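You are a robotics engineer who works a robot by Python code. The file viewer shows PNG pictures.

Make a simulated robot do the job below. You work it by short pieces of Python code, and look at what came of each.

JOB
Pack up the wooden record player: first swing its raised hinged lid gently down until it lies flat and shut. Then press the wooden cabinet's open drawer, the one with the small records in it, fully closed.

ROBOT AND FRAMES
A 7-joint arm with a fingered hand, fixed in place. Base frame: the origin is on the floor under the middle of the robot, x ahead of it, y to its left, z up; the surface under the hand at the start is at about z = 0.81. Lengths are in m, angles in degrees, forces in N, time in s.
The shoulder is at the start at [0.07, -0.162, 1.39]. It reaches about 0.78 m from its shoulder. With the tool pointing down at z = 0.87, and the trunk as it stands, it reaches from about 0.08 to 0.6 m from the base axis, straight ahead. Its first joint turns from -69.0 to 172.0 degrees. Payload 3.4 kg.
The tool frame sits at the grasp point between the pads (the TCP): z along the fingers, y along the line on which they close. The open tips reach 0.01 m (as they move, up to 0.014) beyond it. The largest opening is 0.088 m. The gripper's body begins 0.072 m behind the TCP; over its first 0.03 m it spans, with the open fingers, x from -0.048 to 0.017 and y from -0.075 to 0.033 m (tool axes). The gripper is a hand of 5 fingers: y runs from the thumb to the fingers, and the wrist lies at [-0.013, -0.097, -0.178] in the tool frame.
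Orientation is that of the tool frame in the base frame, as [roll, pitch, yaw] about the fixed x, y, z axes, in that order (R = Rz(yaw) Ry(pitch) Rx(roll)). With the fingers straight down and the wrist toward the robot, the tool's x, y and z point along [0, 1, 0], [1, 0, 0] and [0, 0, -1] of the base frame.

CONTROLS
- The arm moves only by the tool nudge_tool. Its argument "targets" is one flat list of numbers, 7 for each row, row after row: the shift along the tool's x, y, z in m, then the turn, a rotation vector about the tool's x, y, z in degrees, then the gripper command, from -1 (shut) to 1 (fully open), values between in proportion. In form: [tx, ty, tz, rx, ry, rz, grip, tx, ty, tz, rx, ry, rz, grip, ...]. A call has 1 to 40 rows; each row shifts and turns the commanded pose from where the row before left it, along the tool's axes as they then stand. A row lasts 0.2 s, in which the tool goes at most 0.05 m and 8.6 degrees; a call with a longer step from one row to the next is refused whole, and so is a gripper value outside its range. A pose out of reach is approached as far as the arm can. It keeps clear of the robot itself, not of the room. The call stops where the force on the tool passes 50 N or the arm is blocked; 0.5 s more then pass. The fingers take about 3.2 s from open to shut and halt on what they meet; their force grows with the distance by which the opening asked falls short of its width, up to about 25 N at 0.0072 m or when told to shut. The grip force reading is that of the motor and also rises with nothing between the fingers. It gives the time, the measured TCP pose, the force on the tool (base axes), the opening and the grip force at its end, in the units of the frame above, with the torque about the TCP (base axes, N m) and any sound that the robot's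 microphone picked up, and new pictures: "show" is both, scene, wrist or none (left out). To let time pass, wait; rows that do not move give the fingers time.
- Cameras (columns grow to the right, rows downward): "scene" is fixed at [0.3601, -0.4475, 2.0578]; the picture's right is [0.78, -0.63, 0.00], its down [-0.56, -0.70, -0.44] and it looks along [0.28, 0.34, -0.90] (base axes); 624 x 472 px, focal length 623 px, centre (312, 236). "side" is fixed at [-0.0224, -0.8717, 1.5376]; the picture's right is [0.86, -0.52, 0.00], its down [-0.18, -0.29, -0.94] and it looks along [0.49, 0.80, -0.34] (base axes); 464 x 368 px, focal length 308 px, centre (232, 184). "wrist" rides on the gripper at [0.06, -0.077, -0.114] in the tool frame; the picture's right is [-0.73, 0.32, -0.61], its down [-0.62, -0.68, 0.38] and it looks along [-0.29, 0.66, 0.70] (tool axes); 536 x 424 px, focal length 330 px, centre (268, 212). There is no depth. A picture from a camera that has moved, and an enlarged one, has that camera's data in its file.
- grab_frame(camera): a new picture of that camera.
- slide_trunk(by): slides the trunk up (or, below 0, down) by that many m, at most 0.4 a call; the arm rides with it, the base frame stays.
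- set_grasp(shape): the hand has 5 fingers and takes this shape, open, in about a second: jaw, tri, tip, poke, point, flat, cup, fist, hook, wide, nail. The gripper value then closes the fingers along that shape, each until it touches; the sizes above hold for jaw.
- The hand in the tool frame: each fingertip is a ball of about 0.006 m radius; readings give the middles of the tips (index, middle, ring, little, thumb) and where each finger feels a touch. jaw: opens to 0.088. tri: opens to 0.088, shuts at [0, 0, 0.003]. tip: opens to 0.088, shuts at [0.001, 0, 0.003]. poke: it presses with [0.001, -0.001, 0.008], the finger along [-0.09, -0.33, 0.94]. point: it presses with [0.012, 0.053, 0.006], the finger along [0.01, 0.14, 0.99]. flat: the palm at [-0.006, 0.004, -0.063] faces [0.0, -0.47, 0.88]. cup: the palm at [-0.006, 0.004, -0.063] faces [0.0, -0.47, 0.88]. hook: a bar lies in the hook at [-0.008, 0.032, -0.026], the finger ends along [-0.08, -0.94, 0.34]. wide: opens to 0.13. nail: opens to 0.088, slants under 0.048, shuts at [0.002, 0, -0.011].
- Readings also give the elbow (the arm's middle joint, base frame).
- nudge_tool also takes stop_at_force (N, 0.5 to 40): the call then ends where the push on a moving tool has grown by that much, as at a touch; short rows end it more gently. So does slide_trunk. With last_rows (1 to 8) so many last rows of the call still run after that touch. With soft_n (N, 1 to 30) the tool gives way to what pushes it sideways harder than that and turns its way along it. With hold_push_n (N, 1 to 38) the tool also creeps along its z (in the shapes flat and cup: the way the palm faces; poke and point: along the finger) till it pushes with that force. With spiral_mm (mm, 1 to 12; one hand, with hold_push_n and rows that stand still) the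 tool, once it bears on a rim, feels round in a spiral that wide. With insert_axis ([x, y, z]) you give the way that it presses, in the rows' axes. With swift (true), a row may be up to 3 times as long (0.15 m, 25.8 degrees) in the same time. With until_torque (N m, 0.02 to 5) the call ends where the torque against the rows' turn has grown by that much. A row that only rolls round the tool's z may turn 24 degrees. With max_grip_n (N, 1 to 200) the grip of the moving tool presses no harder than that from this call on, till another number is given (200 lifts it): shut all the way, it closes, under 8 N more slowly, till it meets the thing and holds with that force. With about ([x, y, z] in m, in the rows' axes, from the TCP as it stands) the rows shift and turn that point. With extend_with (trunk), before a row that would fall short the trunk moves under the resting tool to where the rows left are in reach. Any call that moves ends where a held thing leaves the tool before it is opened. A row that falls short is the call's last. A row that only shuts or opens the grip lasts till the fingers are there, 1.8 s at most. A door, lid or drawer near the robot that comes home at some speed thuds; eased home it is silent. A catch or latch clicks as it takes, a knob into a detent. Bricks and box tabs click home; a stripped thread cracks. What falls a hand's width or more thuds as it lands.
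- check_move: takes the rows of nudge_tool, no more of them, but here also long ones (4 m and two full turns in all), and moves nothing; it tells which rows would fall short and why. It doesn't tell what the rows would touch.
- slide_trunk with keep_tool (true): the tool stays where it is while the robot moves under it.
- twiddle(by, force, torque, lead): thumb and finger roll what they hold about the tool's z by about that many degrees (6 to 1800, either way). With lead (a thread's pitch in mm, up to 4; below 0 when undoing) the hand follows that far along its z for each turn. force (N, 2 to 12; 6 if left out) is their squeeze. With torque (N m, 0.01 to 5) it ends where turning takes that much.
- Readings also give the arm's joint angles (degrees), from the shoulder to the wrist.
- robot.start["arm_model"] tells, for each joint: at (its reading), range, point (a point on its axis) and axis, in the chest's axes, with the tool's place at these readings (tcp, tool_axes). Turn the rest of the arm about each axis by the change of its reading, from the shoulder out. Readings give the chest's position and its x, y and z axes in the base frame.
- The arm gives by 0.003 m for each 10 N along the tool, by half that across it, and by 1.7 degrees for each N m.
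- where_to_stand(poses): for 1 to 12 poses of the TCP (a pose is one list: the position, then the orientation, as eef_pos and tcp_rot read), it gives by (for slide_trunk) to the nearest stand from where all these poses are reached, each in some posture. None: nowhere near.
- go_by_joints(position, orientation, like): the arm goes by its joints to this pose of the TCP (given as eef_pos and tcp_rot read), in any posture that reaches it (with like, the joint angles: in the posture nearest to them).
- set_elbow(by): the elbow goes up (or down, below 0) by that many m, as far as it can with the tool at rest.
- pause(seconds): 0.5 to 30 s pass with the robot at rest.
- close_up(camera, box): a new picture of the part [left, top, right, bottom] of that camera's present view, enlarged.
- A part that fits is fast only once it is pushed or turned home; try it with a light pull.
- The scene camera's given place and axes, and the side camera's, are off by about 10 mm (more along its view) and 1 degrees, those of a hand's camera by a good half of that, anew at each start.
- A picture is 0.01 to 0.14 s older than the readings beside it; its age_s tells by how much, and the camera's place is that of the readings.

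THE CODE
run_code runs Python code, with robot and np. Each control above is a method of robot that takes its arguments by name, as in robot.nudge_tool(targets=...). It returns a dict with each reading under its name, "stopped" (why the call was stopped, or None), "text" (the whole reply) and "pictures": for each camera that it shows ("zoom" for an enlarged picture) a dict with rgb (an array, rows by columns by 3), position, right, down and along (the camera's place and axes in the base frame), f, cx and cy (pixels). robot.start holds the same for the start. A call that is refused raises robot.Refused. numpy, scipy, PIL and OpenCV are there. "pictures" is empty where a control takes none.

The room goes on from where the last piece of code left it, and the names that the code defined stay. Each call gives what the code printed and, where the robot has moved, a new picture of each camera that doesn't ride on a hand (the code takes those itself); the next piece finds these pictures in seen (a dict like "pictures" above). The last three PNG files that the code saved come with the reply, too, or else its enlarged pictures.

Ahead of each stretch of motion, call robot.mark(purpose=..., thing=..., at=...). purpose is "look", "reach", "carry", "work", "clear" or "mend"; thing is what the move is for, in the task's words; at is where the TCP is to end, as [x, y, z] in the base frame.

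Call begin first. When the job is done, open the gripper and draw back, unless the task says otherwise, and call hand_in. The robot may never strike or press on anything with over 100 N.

Request:
begin()

```text
The code runs in /workdir/runs/start0.
time: 0.0
eef_pos: [0.527, -0.1523, 1.4772]
tcp_rot: [180.0, -0.1, 89.9]
contact_force: [-1.0, -0.1, 0.0]
torque: [-0.01, -0.02, 0.0]
grip_width: 0.0878
finger_force: 0.0
shape: jaw
fingertips: [[0.0053, 0.0484, 0.0023], [-0.0095, 0.0506, 0.0034], [-0.0231, 0.0491, -0.0003], [-0.0356, 0.0483, -0.0168], [0.0, -0.0497, 0.0014]]
joint angles: [146.3, 35.9, -121.5, 89.3, 106.6, -71.0, 46.3]
elbow: [0.2304, -0.3244, 1.6017]
trunk travel left (down, up): [-0.877, 0.063]
chest position: [0.0008, -0.0023, 1.3901]
chest axes: [[1.0, -0.0004, -0.0007], [0.0004, 1.0, 0.0016], [0.0007, -0.0016, 1.0]]
at 0 s; pictures: scene, side
```

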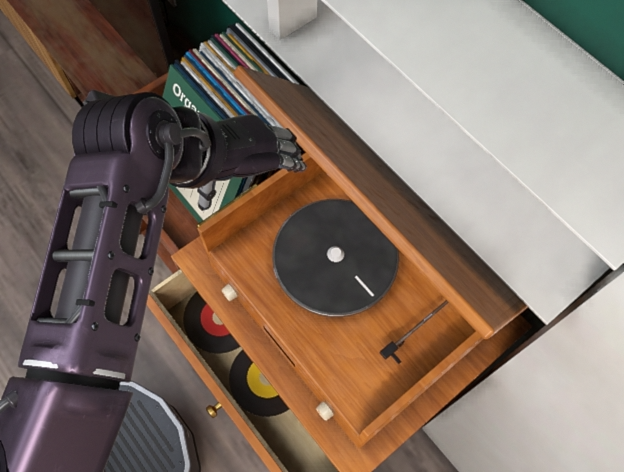

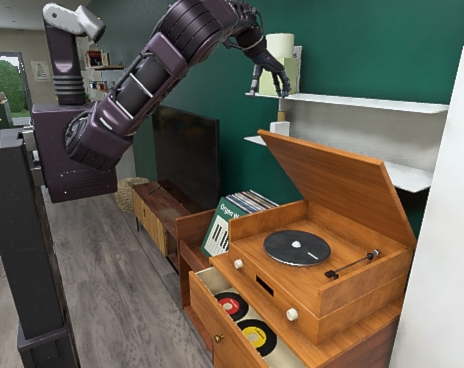

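```python
print(robot.start.keys())
print(robot.start['arm_model'])
for k,v in robot.start['pictures'].items():
    print(k,{a:b for a,b in v.items() if a!='rgb'})
from PIL import Image
w=robot.grab_frame(camera='wrist')
print(w['text'])
print({a:b for a,b in w['pictures']['wrist'].items() if a!='rgb'})
W0=w['pictures']['wrist']
Image.fromarray(W0['rgb']).resize((1072,848),Image.LANCZOS).save('w.png')
S0=robot.start['pictures']['scene'];D0=robot.start['pictures']['side']
Image.fromarray(S0['rgb']).resize((1248,944),Image.LANCZOS).save('s.png')
Image.fromarray(D0['rgb']).resize((1392,1104),Image.LANCZOS).save('d.png')
```

```text
dict_keys(['stopped', 'text', 'time', 'eef_pos', 'tcp_rot', 'contact_force', 'torque', 'grip_width', 'finger_force', 'shape', 'fingertips', 'joint angles', 'elbow', 'trunk travel left (down, up)', 'chest position', 'chest axes', 'pictures', 'arm_model'])
{'at': [146.26, 35.92, -121.52, 89.3, 106.62, -71.04, 46.29], 'range': [[-66.0, 170.0], [-23.0, 147.0], [-147.0, 147.0], [2.0, 144.0], [-164.0, 164.0], [-81.0, 81.0], [-172.0, 172.0]], 'point': [[0.0691, -0.0929, 0.0002], [0.0691, -0.1594, 0.0003], [0.1107, -0.2137, 0.0628], [0.2282, -0.3206, 0.2123], [0.3008, -0.2805, 0.2426], [0.4282, -0.1592, 0.2662], [0.4613, -0.1593, 0.2223]], 'axis': [[0.0, -1.0, 0.0016], [0.8319, -0.0009, -0.5549], [0.4494, -0.5855, 0.6747], [-0.539, 0.4245, 0.7275], [0.7178, 0.6834, 0.1331], [0.5764, -0.6905, 0.4369], [0.6025, -0.002, -0.7981]], 'slides': [False, False, False, False, False, False, False], 'tcp': [0.5252, -0.147, 0.0885], 'tool_axes': [[0.0007, 1.0, -0.002], [1.0, -0.0007, 0.0009], [0.0009, -0.002, -1.0]]}
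scene {'position': array([ 0.3601, -0.4475,  2.0578]), 'right': array([ 0.7777, -0.6286,  0.    ]), 'down': array([-0.5649, -0.6989, -0.4387]), 'along': array([ 0.2758,  0.3412, -0.8986]), 'f': 623.0, 'cx': 312.0, 'cy': 236.0, 'age_s': 0.049}
wrist {'position': array([ 0.4499, -0.0921,  1.5903]), 'right': array([ 0.3217, -0.7258,  0.6081]), 'down': array([-0.682 , -0.6232, -0.3829]), 'along': array([ 0.6568, -0.2915, -0.6954]), 'f': 329.8, 'cx': 268.0, 'cy': 212.0, 'age_s': 0.048}
side {'position': array([-0.0224, -0.8717,  1.5376]), 'right': array([ 0.8555, -0.5177,  0.    ]), 'down': array([-0.1774, -0.2931, -0.9395]), 'along': array([ 0.4864,  0.8038, -0.3426]), 'f': 308.1, 'cx': 232.0, 'cy': 184.0, 'age_s': 0.039}
taken
{'position': array([ 0.4499, -0.0921,  1.5903]), 'right': array([ 0.3217, -0.7258,  0.6081]), 'down': array([-0.682 , -0.6232, -0.3829]), 'along': array([ 0.6568, -0.2915, -0.6954]), 'f': 329.8, 'cx': 268.0, 'cy': 212.0, 'age_s': 0.048}
at 0 s; pictures: w.png, s.png, d.png
```

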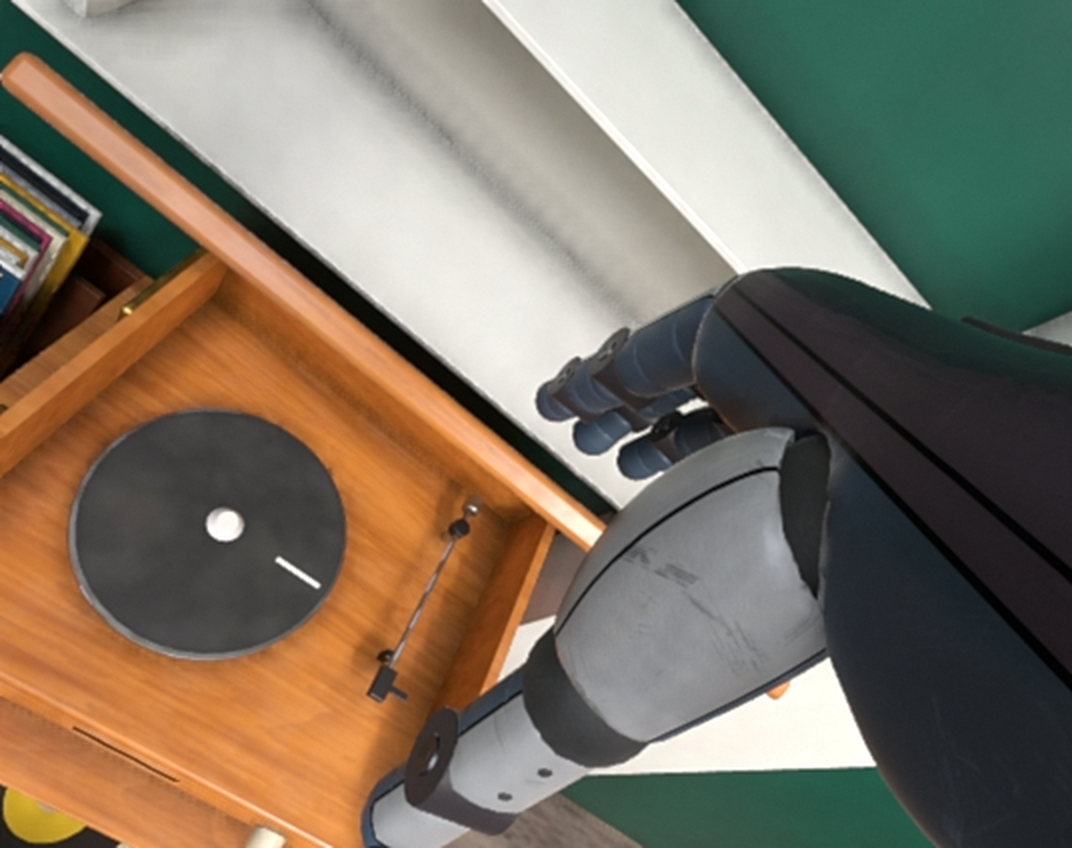

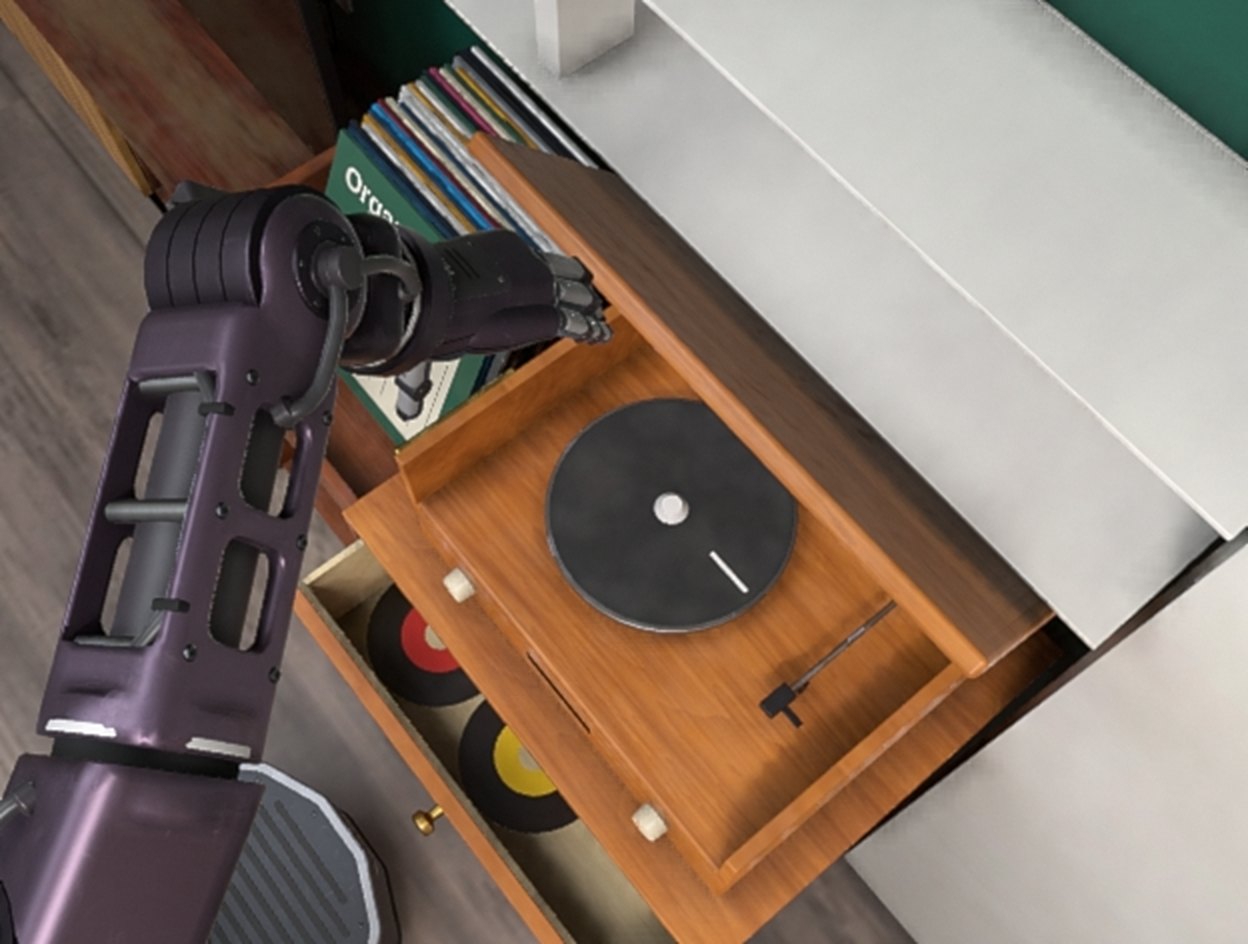

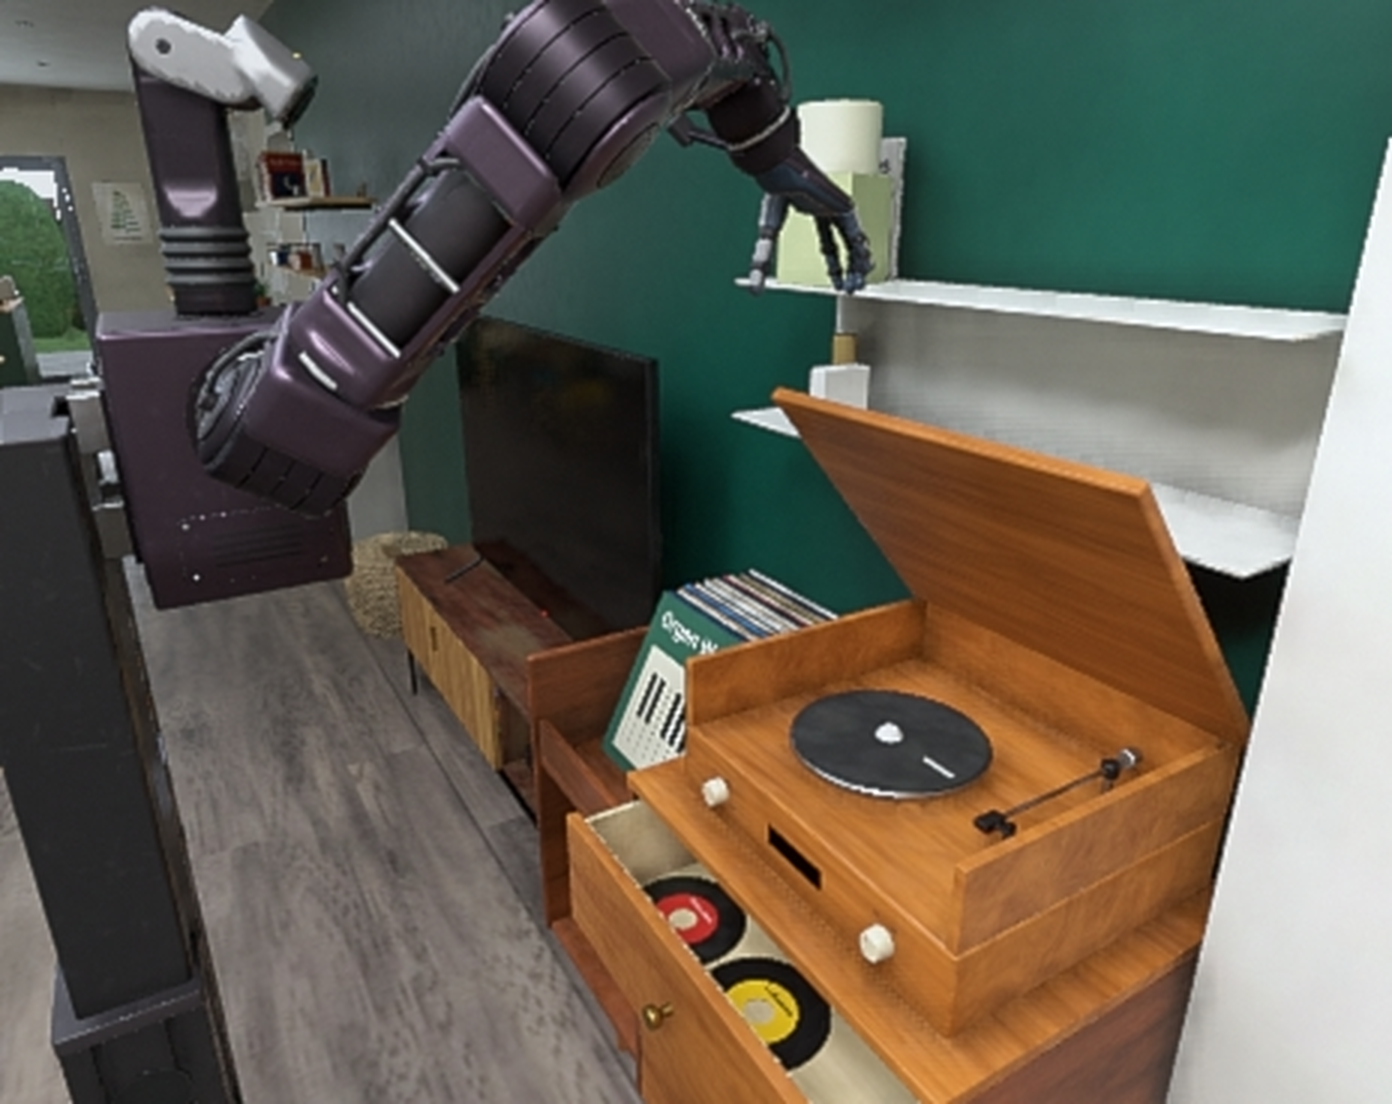

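```python
def zoom(cam,box,name):
    r=robot.close_up(camera=cam,box=box)
    p=r['pictures']['zoom']
    print(name,p['rgb'].shape,{a:b for a,b in p.items() if a!='rgb'})
    Image.fromarray(p['rgb']).save(name+'.png')
    return p
Z1=zoom('side',[240,110,440,270],'z1')
Z2=zoom('side',[170,200,370,360],'z2')
Z3=zoom('side',[280,220,464,368],'z3')
```

```text
z1 (368, 464, 3) {'position': array([-0.0224, -0.8717,  1.5376]), 'right': array([ 0.8555, -0.5177,  0.    ]), 'down': array([-0.1774, -0.2931, -0.9395]), 'along': array([ 0.4864,  0.8038, -0.3426]), 'f': 708.7, 'cx': -16.4, 'cy': 170.2, 'age_s': 0.039}
z2 (368, 464, 3) {'position': array([-0.0224, -0.8717,  1.5376]), 'right': array([ 0.8555, -0.5177,  0.    ]), 'down': array([-0.1774, -0.2931, -0.9395]), 'along': array([ 0.4864,  0.8038, -0.3426]), 'f': 708.7, 'cx': 144.6, 'cy': -36.8, 'age_s': 0.039}
z3 (368, 464, 3) {'position': array([-0.0224, -0.8717,  1.5376]), 'right': array([ 0.8555, -0.5177,  0.    ]), 'down': array([-0.1774, -0.2931, -0.9395]), 'along': array([ 0.4864,  0.8038, -0.3426]), 'f': 766.1, 'cx': -112.9, 'cy': -89.5, 'age_s': 0.039}
at 0 s; pictures: z1.png, z2.png, z3.png
```

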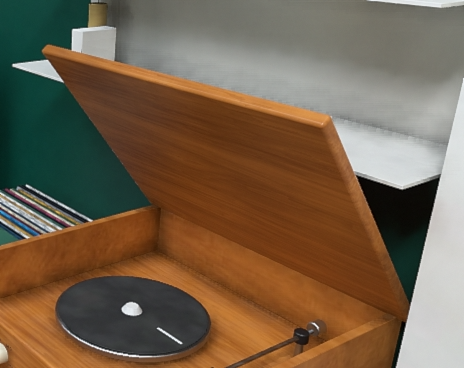

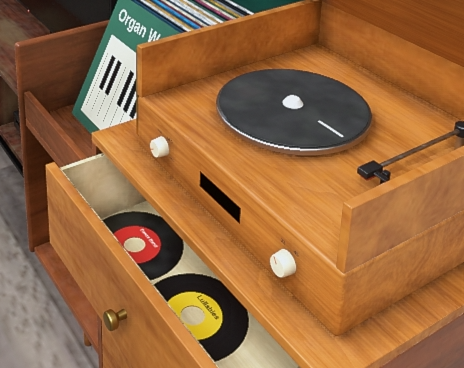

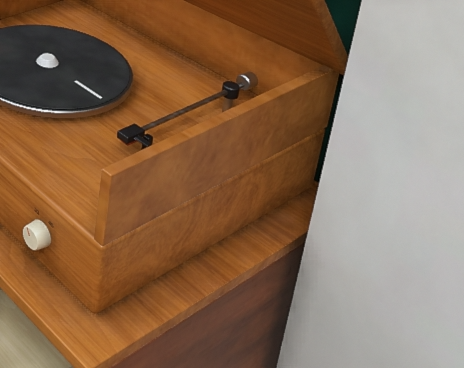

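```python
def ray(c,u,v):
    d=c['along']+c['right']*(u-c['cx'])/c['f']+c['down']*(v-c['cy'])/c['f']
    return np.array(c['position']),d/np.linalg.norm(d)
def tri(*obs):
    A=np.zeros((3,3));b=np.zeros(3);rs=[]
    for c,u,v in obs:
        o,d=ray(c,u,v);P=np.eye(3)-np.outer(d,d);A+=P;b+=P@o;rs.append((o,P))
    x=np.linalg.solve(A,b)
    return x.round(4),[round(float(np.linalg.norm(P@(x-o))),4) for o,P in rs]
def proj(c,p):
    d=np.array(p)-c['position'];z=d@c['along']
    return np.array([c['cx']+c['f']*(d@c['right'])/z,c['cy']+c['f']*(d@c['down'])/z])
pts={'lidL':((478,138),(778,394),(18,68)),
'lidR':((975,668),(1143,487),None),
'wallLf':((402,455),(690,661),None),
'wallRf':((724,872),(962,868),None),
'spindle':((671,506),(888,729),(225,523)),
'knobL':((458,585),(714,792),None),
'knobR':((650,821),(876,943),(264,842)),
'dknob':((424,823),(652,1017),None),
'drawerL':((297,592),(572,816),None),
'cabL':((345,512),(629,773),None),
'head':((777,700),(990,820),(381,683)),
'hingeR':((1054,612),(1250,728),None),
'wallLrear':(None,(922,601),(222,262)),
'shelf_low':((1091,648),(1243,577),None),
'caseRbot':((718,897),(950,1036),None),
}
for k,(s,d,w_) in pts.items():
    o=[]
    if s:o.append((S0,s[0]/2,s[1]/2))
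    if d:o.append((D0,d[0]/3,d[1]/3))
    if w_:o.append((W0,w_[0]/2,w_[1]/2))
    print(k,*tri(*o))
from scipy.spatial.transform import Rotation as Rot
R0=Rot.from_euler('xyz',robot.start['tcp_rot'],degrees=True).as_matrix()
for t in robot.start['fingertips']:
    p=np.array(robot.start['eef_pos'])+R0@np.array(t)
    print(p.round(3),proj(S0,p)*2,proj(D0,p)*3,proj(W0,p)*2)
Z4=zoom('scene',[160,40,340,220],'z1')
Z5=zoom('scene',[420,260,560,380],'z2')
Z6=zoom('wrist',[0,10,160,240],'z3')
```

```text
lidL [0.6754 0.0951 1.3223] [0.0198, 0.0092, 0.0148]
lidR [ 0.6776 -0.4164  1.3208] [0.0129, 0.0129]
wallLf [0.5468 0.1087 0.9687] [0.0127, 0.0127]
wallRf [ 0.5346 -0.3906  0.9756] [0.0165, 0.0165]
spindle [ 0.7152 -0.1053  0.9275] [0.0269, 0.0141, 0.0163]
knobL [0.5307 0.022  0.8157] [0.0137, 0.0137]
knobR [ 0.5137 -0.3179  0.854 ] [0.0264, 0.0155, 0.0151]
dknob [ 0.3589 -0.1164  0.6443] [0.0127, 0.0127]
drawerL [0.3902 0.1616 0.7424] [0.0072, 0.0072]
cabL [0.4903 0.1956 0.7616] [0.0147, 0.0147]
head [ 0.6614 -0.3184  0.9445] [0.0256, 0.0156, 0.0141]
hingeR [ 0.9016 -0.4218  1.0246] [0.029, 0.029]
wallLrear [0.9109 0.0419 0.9942] [0.0111, 0.0111]
shelf_low [ 0.79   -0.4535  1.2286] [0.0145, 0.0145]
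caseRbot [ 0.5457 -0.3915  0.768 ] [0.0164, 0.0164]
[ 0.575 -0.147  1.475] [585.11603296 334.11612142] [836.79899402 283.8745202 ] [573.32367633 397.60804478]
[ 0.578 -0.162  1.474] [605.00139683 350.97371764] [848.41795774 285.94185429] [610.31789821 427.6411474 ]
[ 0.576 -0.175  1.477] [618.38612055 365.66083104] [856.76887811 282.84461297] [651.43849836 456.44724327]
[ 0.575 -0.188  1.494] [631.99389709 366.31342168] [866.047825   265.16672881] [726.99752395 465.63184106]
[ 0.477 -0.152  1.476] [444.57713452 439.21858255] [756.35153264 287.10383186] [437.55770823 782.70221623]
z1 (472, 624, 3) {'position': array([ 0.3601, -0.4475,  2.0578]), 'right': array([ 0.7777, -0.6286,  0.    ]), 'down': array([-0.5649, -0.6989, -0.4387]), 'along': array([ 0.2758,  0.3412, -0.8986]), 'f': 1633.6, 'cx': 474.6, 'cy': 514.0, 'age_s': 0.049}
z2 (472, 624, 3) {'position': array([ 0.3601, -0.4475,  2.0578]), 'right': array([ 0.7777, -0.6286,  0.    ]), 'down': array([-0.5649, -0.6989, -0.4387]), 'along': array([ 0.2758,  0.3412, -0.8986]), 'f': 2450.4, 'cx': -388.1, 'cy': -94.4, 'age_s': 0.049}
z3 (424, 536, 3) {'position': array([ 0.4499, -0.0921,  1.5903]), 'right': array([ 0.3217, -0.7258,  0.6081]), 'down': array([-0.682 , -0.6232, -0.3829]), 'along': array([ 0.6568, -0.2915, -0.6954]), 'f': 607.9, 'cx': 494.1, 'cy': 372.4, 'age_s': 0.048}
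at 0 s; pictures: z1.png, z2.png, z3.png
```

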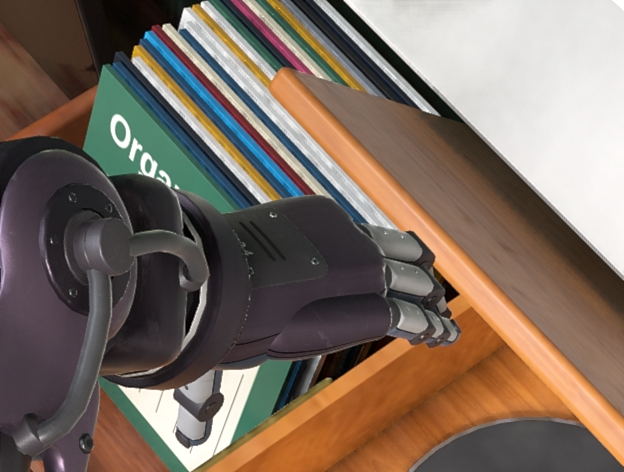

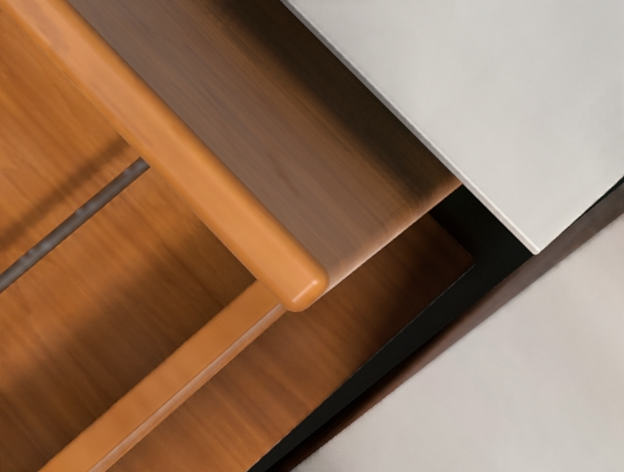

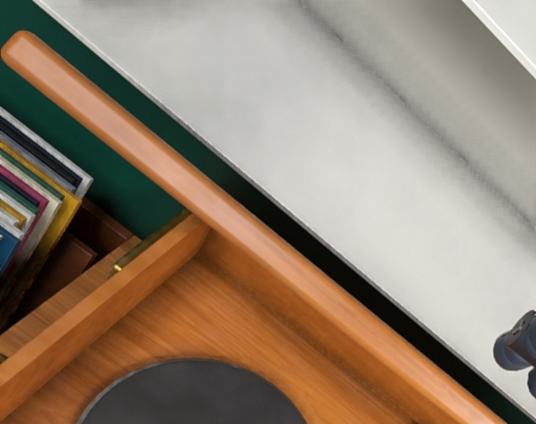

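```python
import cv2
def mosaic(cam,base,box,k=4):
    H,W=base['rgb'].shape[:2]
    l,t,r,b=box
    out=np.zeros(((b-t)*k,(r-l)*k,3),np.uint8)
    tw,th=W//k,H//k
    ys=list(range(t,b,th-6));xs=list(range(l,r,tw-6))
    for y in ys:
        for x in xs:
            x0=min(x,W-tw);y0=min(y,H-th)
            p=robot.close_up(camera=cam,box=[x0,y0,x0+tw,y0+th])['pictures']['zoom']
            s=base['f']/p['f']
            # continuous coords (pixel edges)
            a=s*k; bx=(base['cx']-p['cx']*s-l)*k; by=(base['cy']-p['cy']*s-t)*k
            M=np.array([[a,0,bx+0.5*a-0.5],[0,a,by+0.5*a-0.5]])
            im=cv2.warpAffine(p['rgb'],M,(out.shape[1],out.shape[0]),flags=cv2.INTER_LINEAR)
            m=cv2.warpAffine(np.full(p['rgb'].shape[:2],255,np.uint8),M,(out.shape[1],out.shape[0]))>254
            out[m]=im[m]
    return out
MS=mosaic('scene',S0,[0,0,624,472],4)
MD=mosaic('side',D0,[160,40,464,368],6)
MW=mosaic('wrist',W0,[0,0,536,424],4)
Image.fromarray(MS).save('MS.png');Image.fromarray(MD).save('MD.png');Image.fromarray(MW).save('MW.png')
```

```text
at 0 s; pictures: MD.png
```

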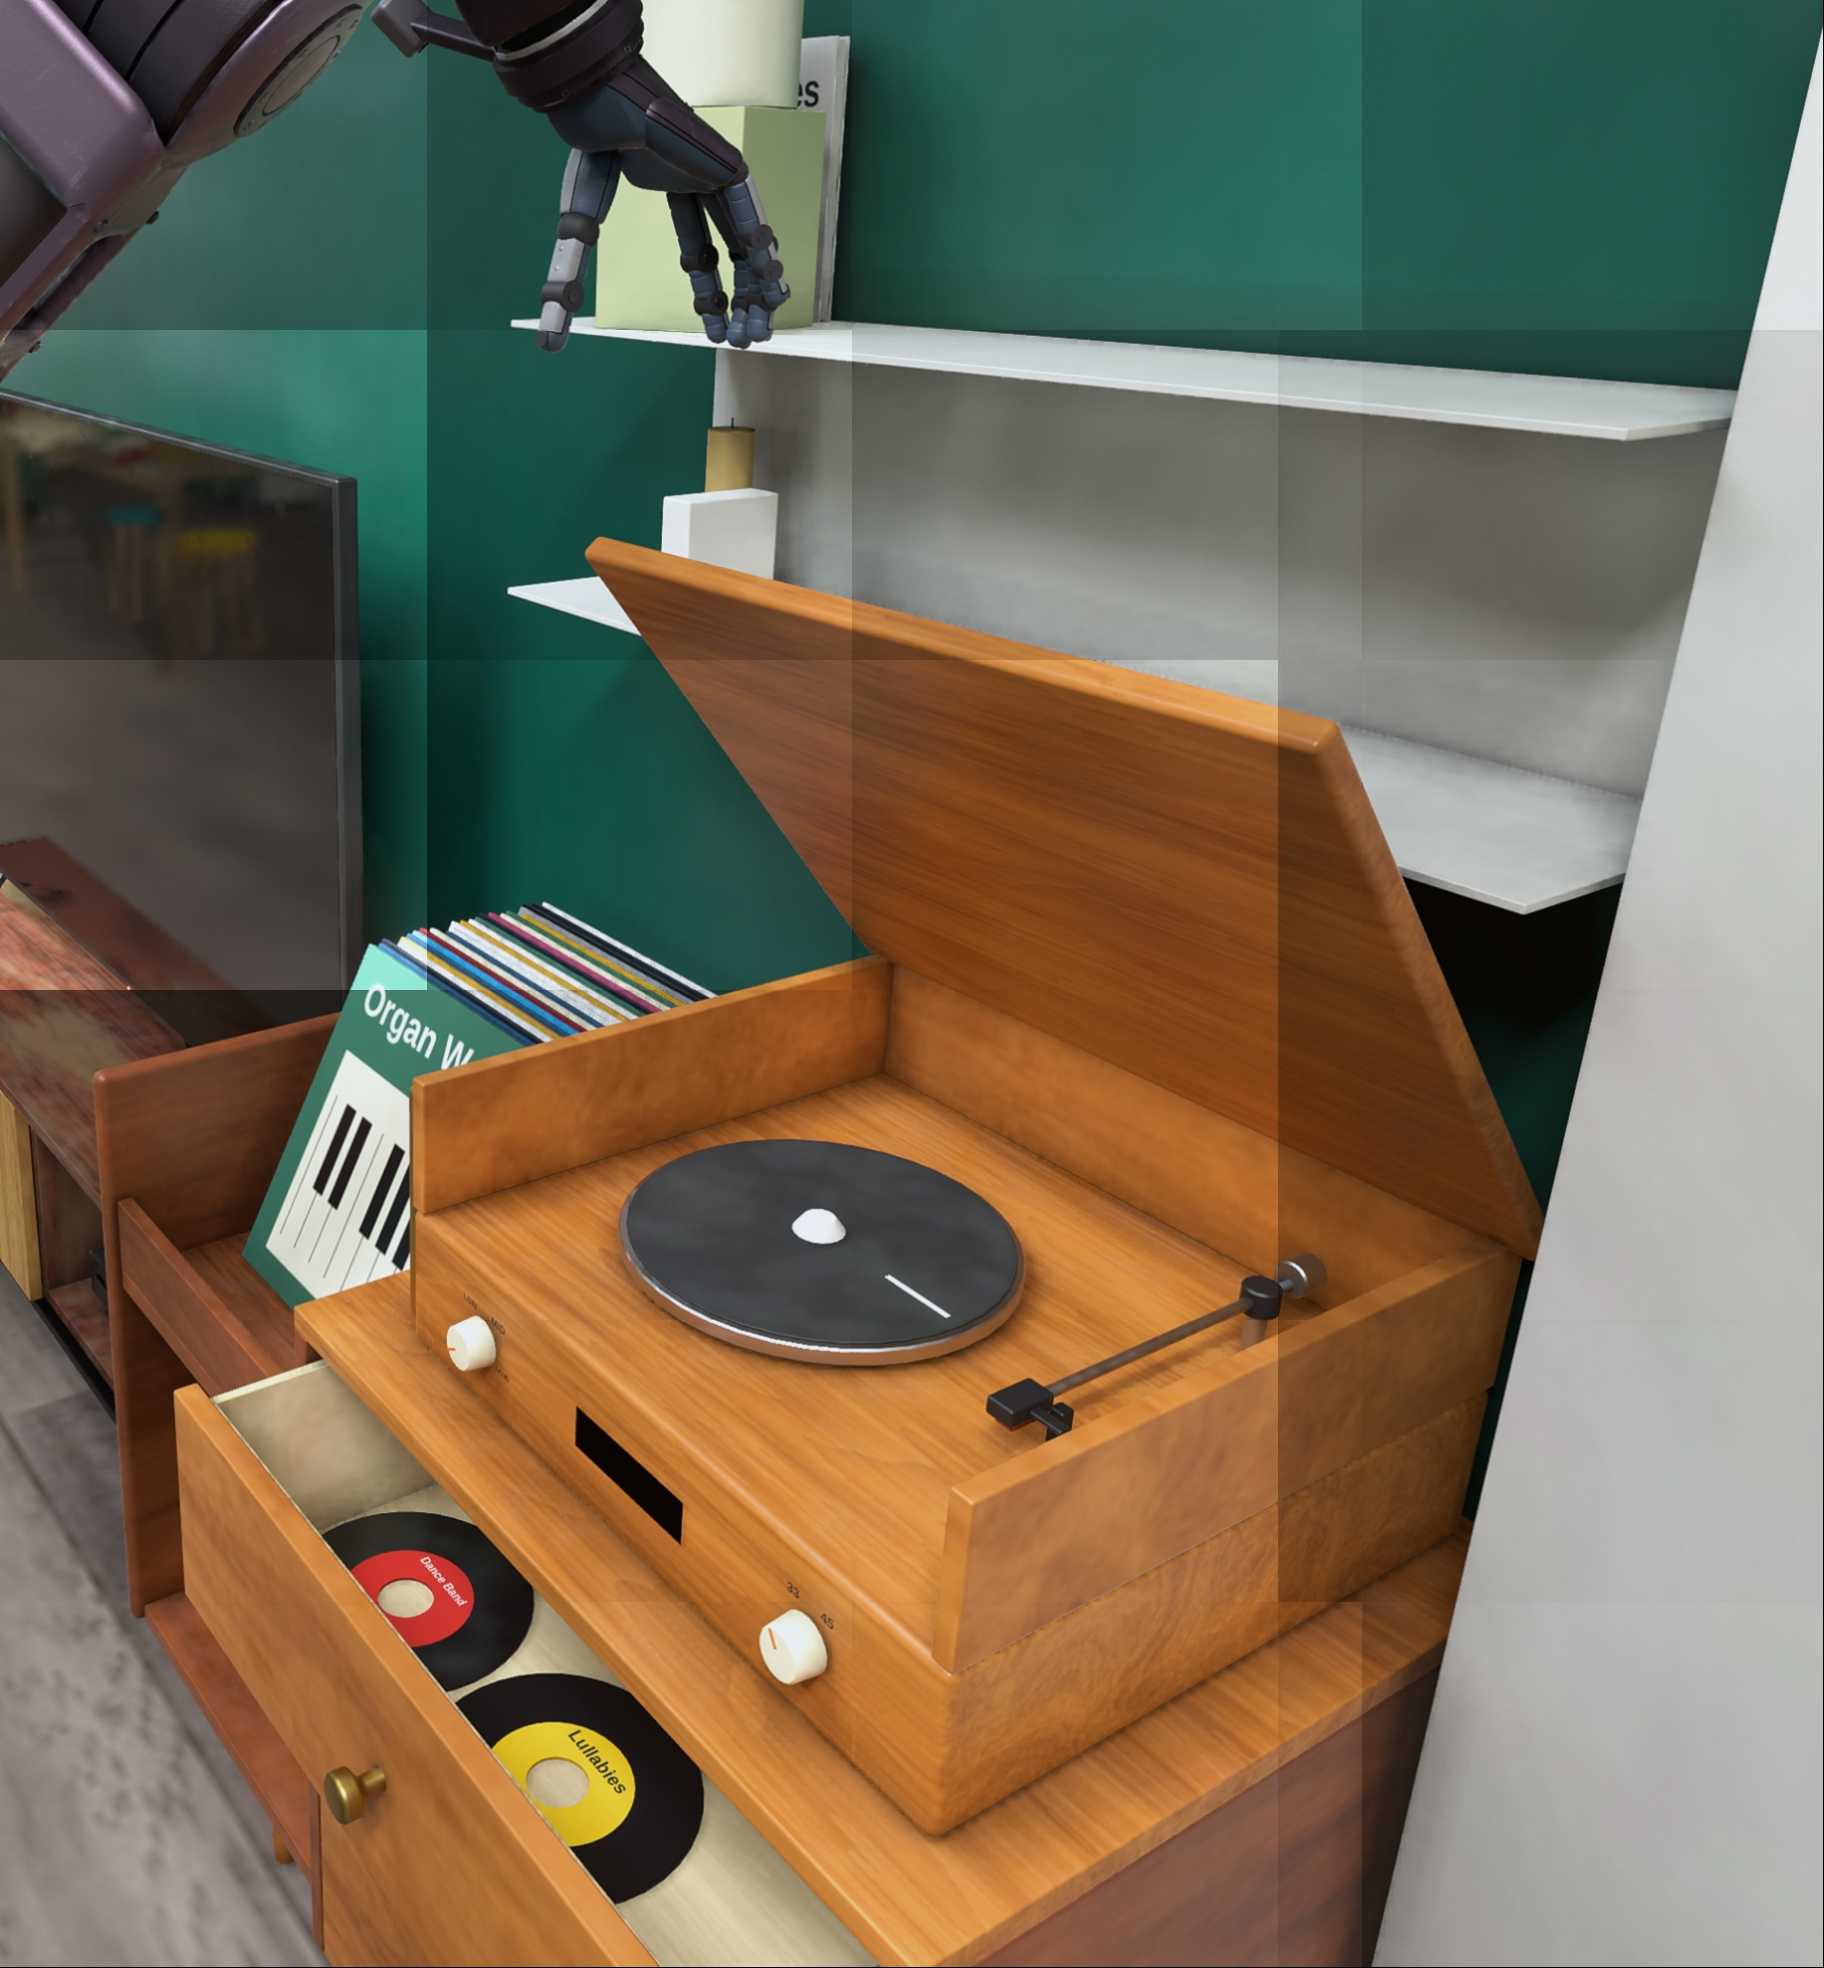

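```python
Image.fromarray(MS[200:1400,560:1760]).save('a.png')
Image.fromarray(MS[900:1888,760:2496]).save('b.png')
Image.fromarray(MW[0:1696,0:1600]).save('c.png')
```

```text
at 0 s; pictures: a.png, b.png, c.png
```

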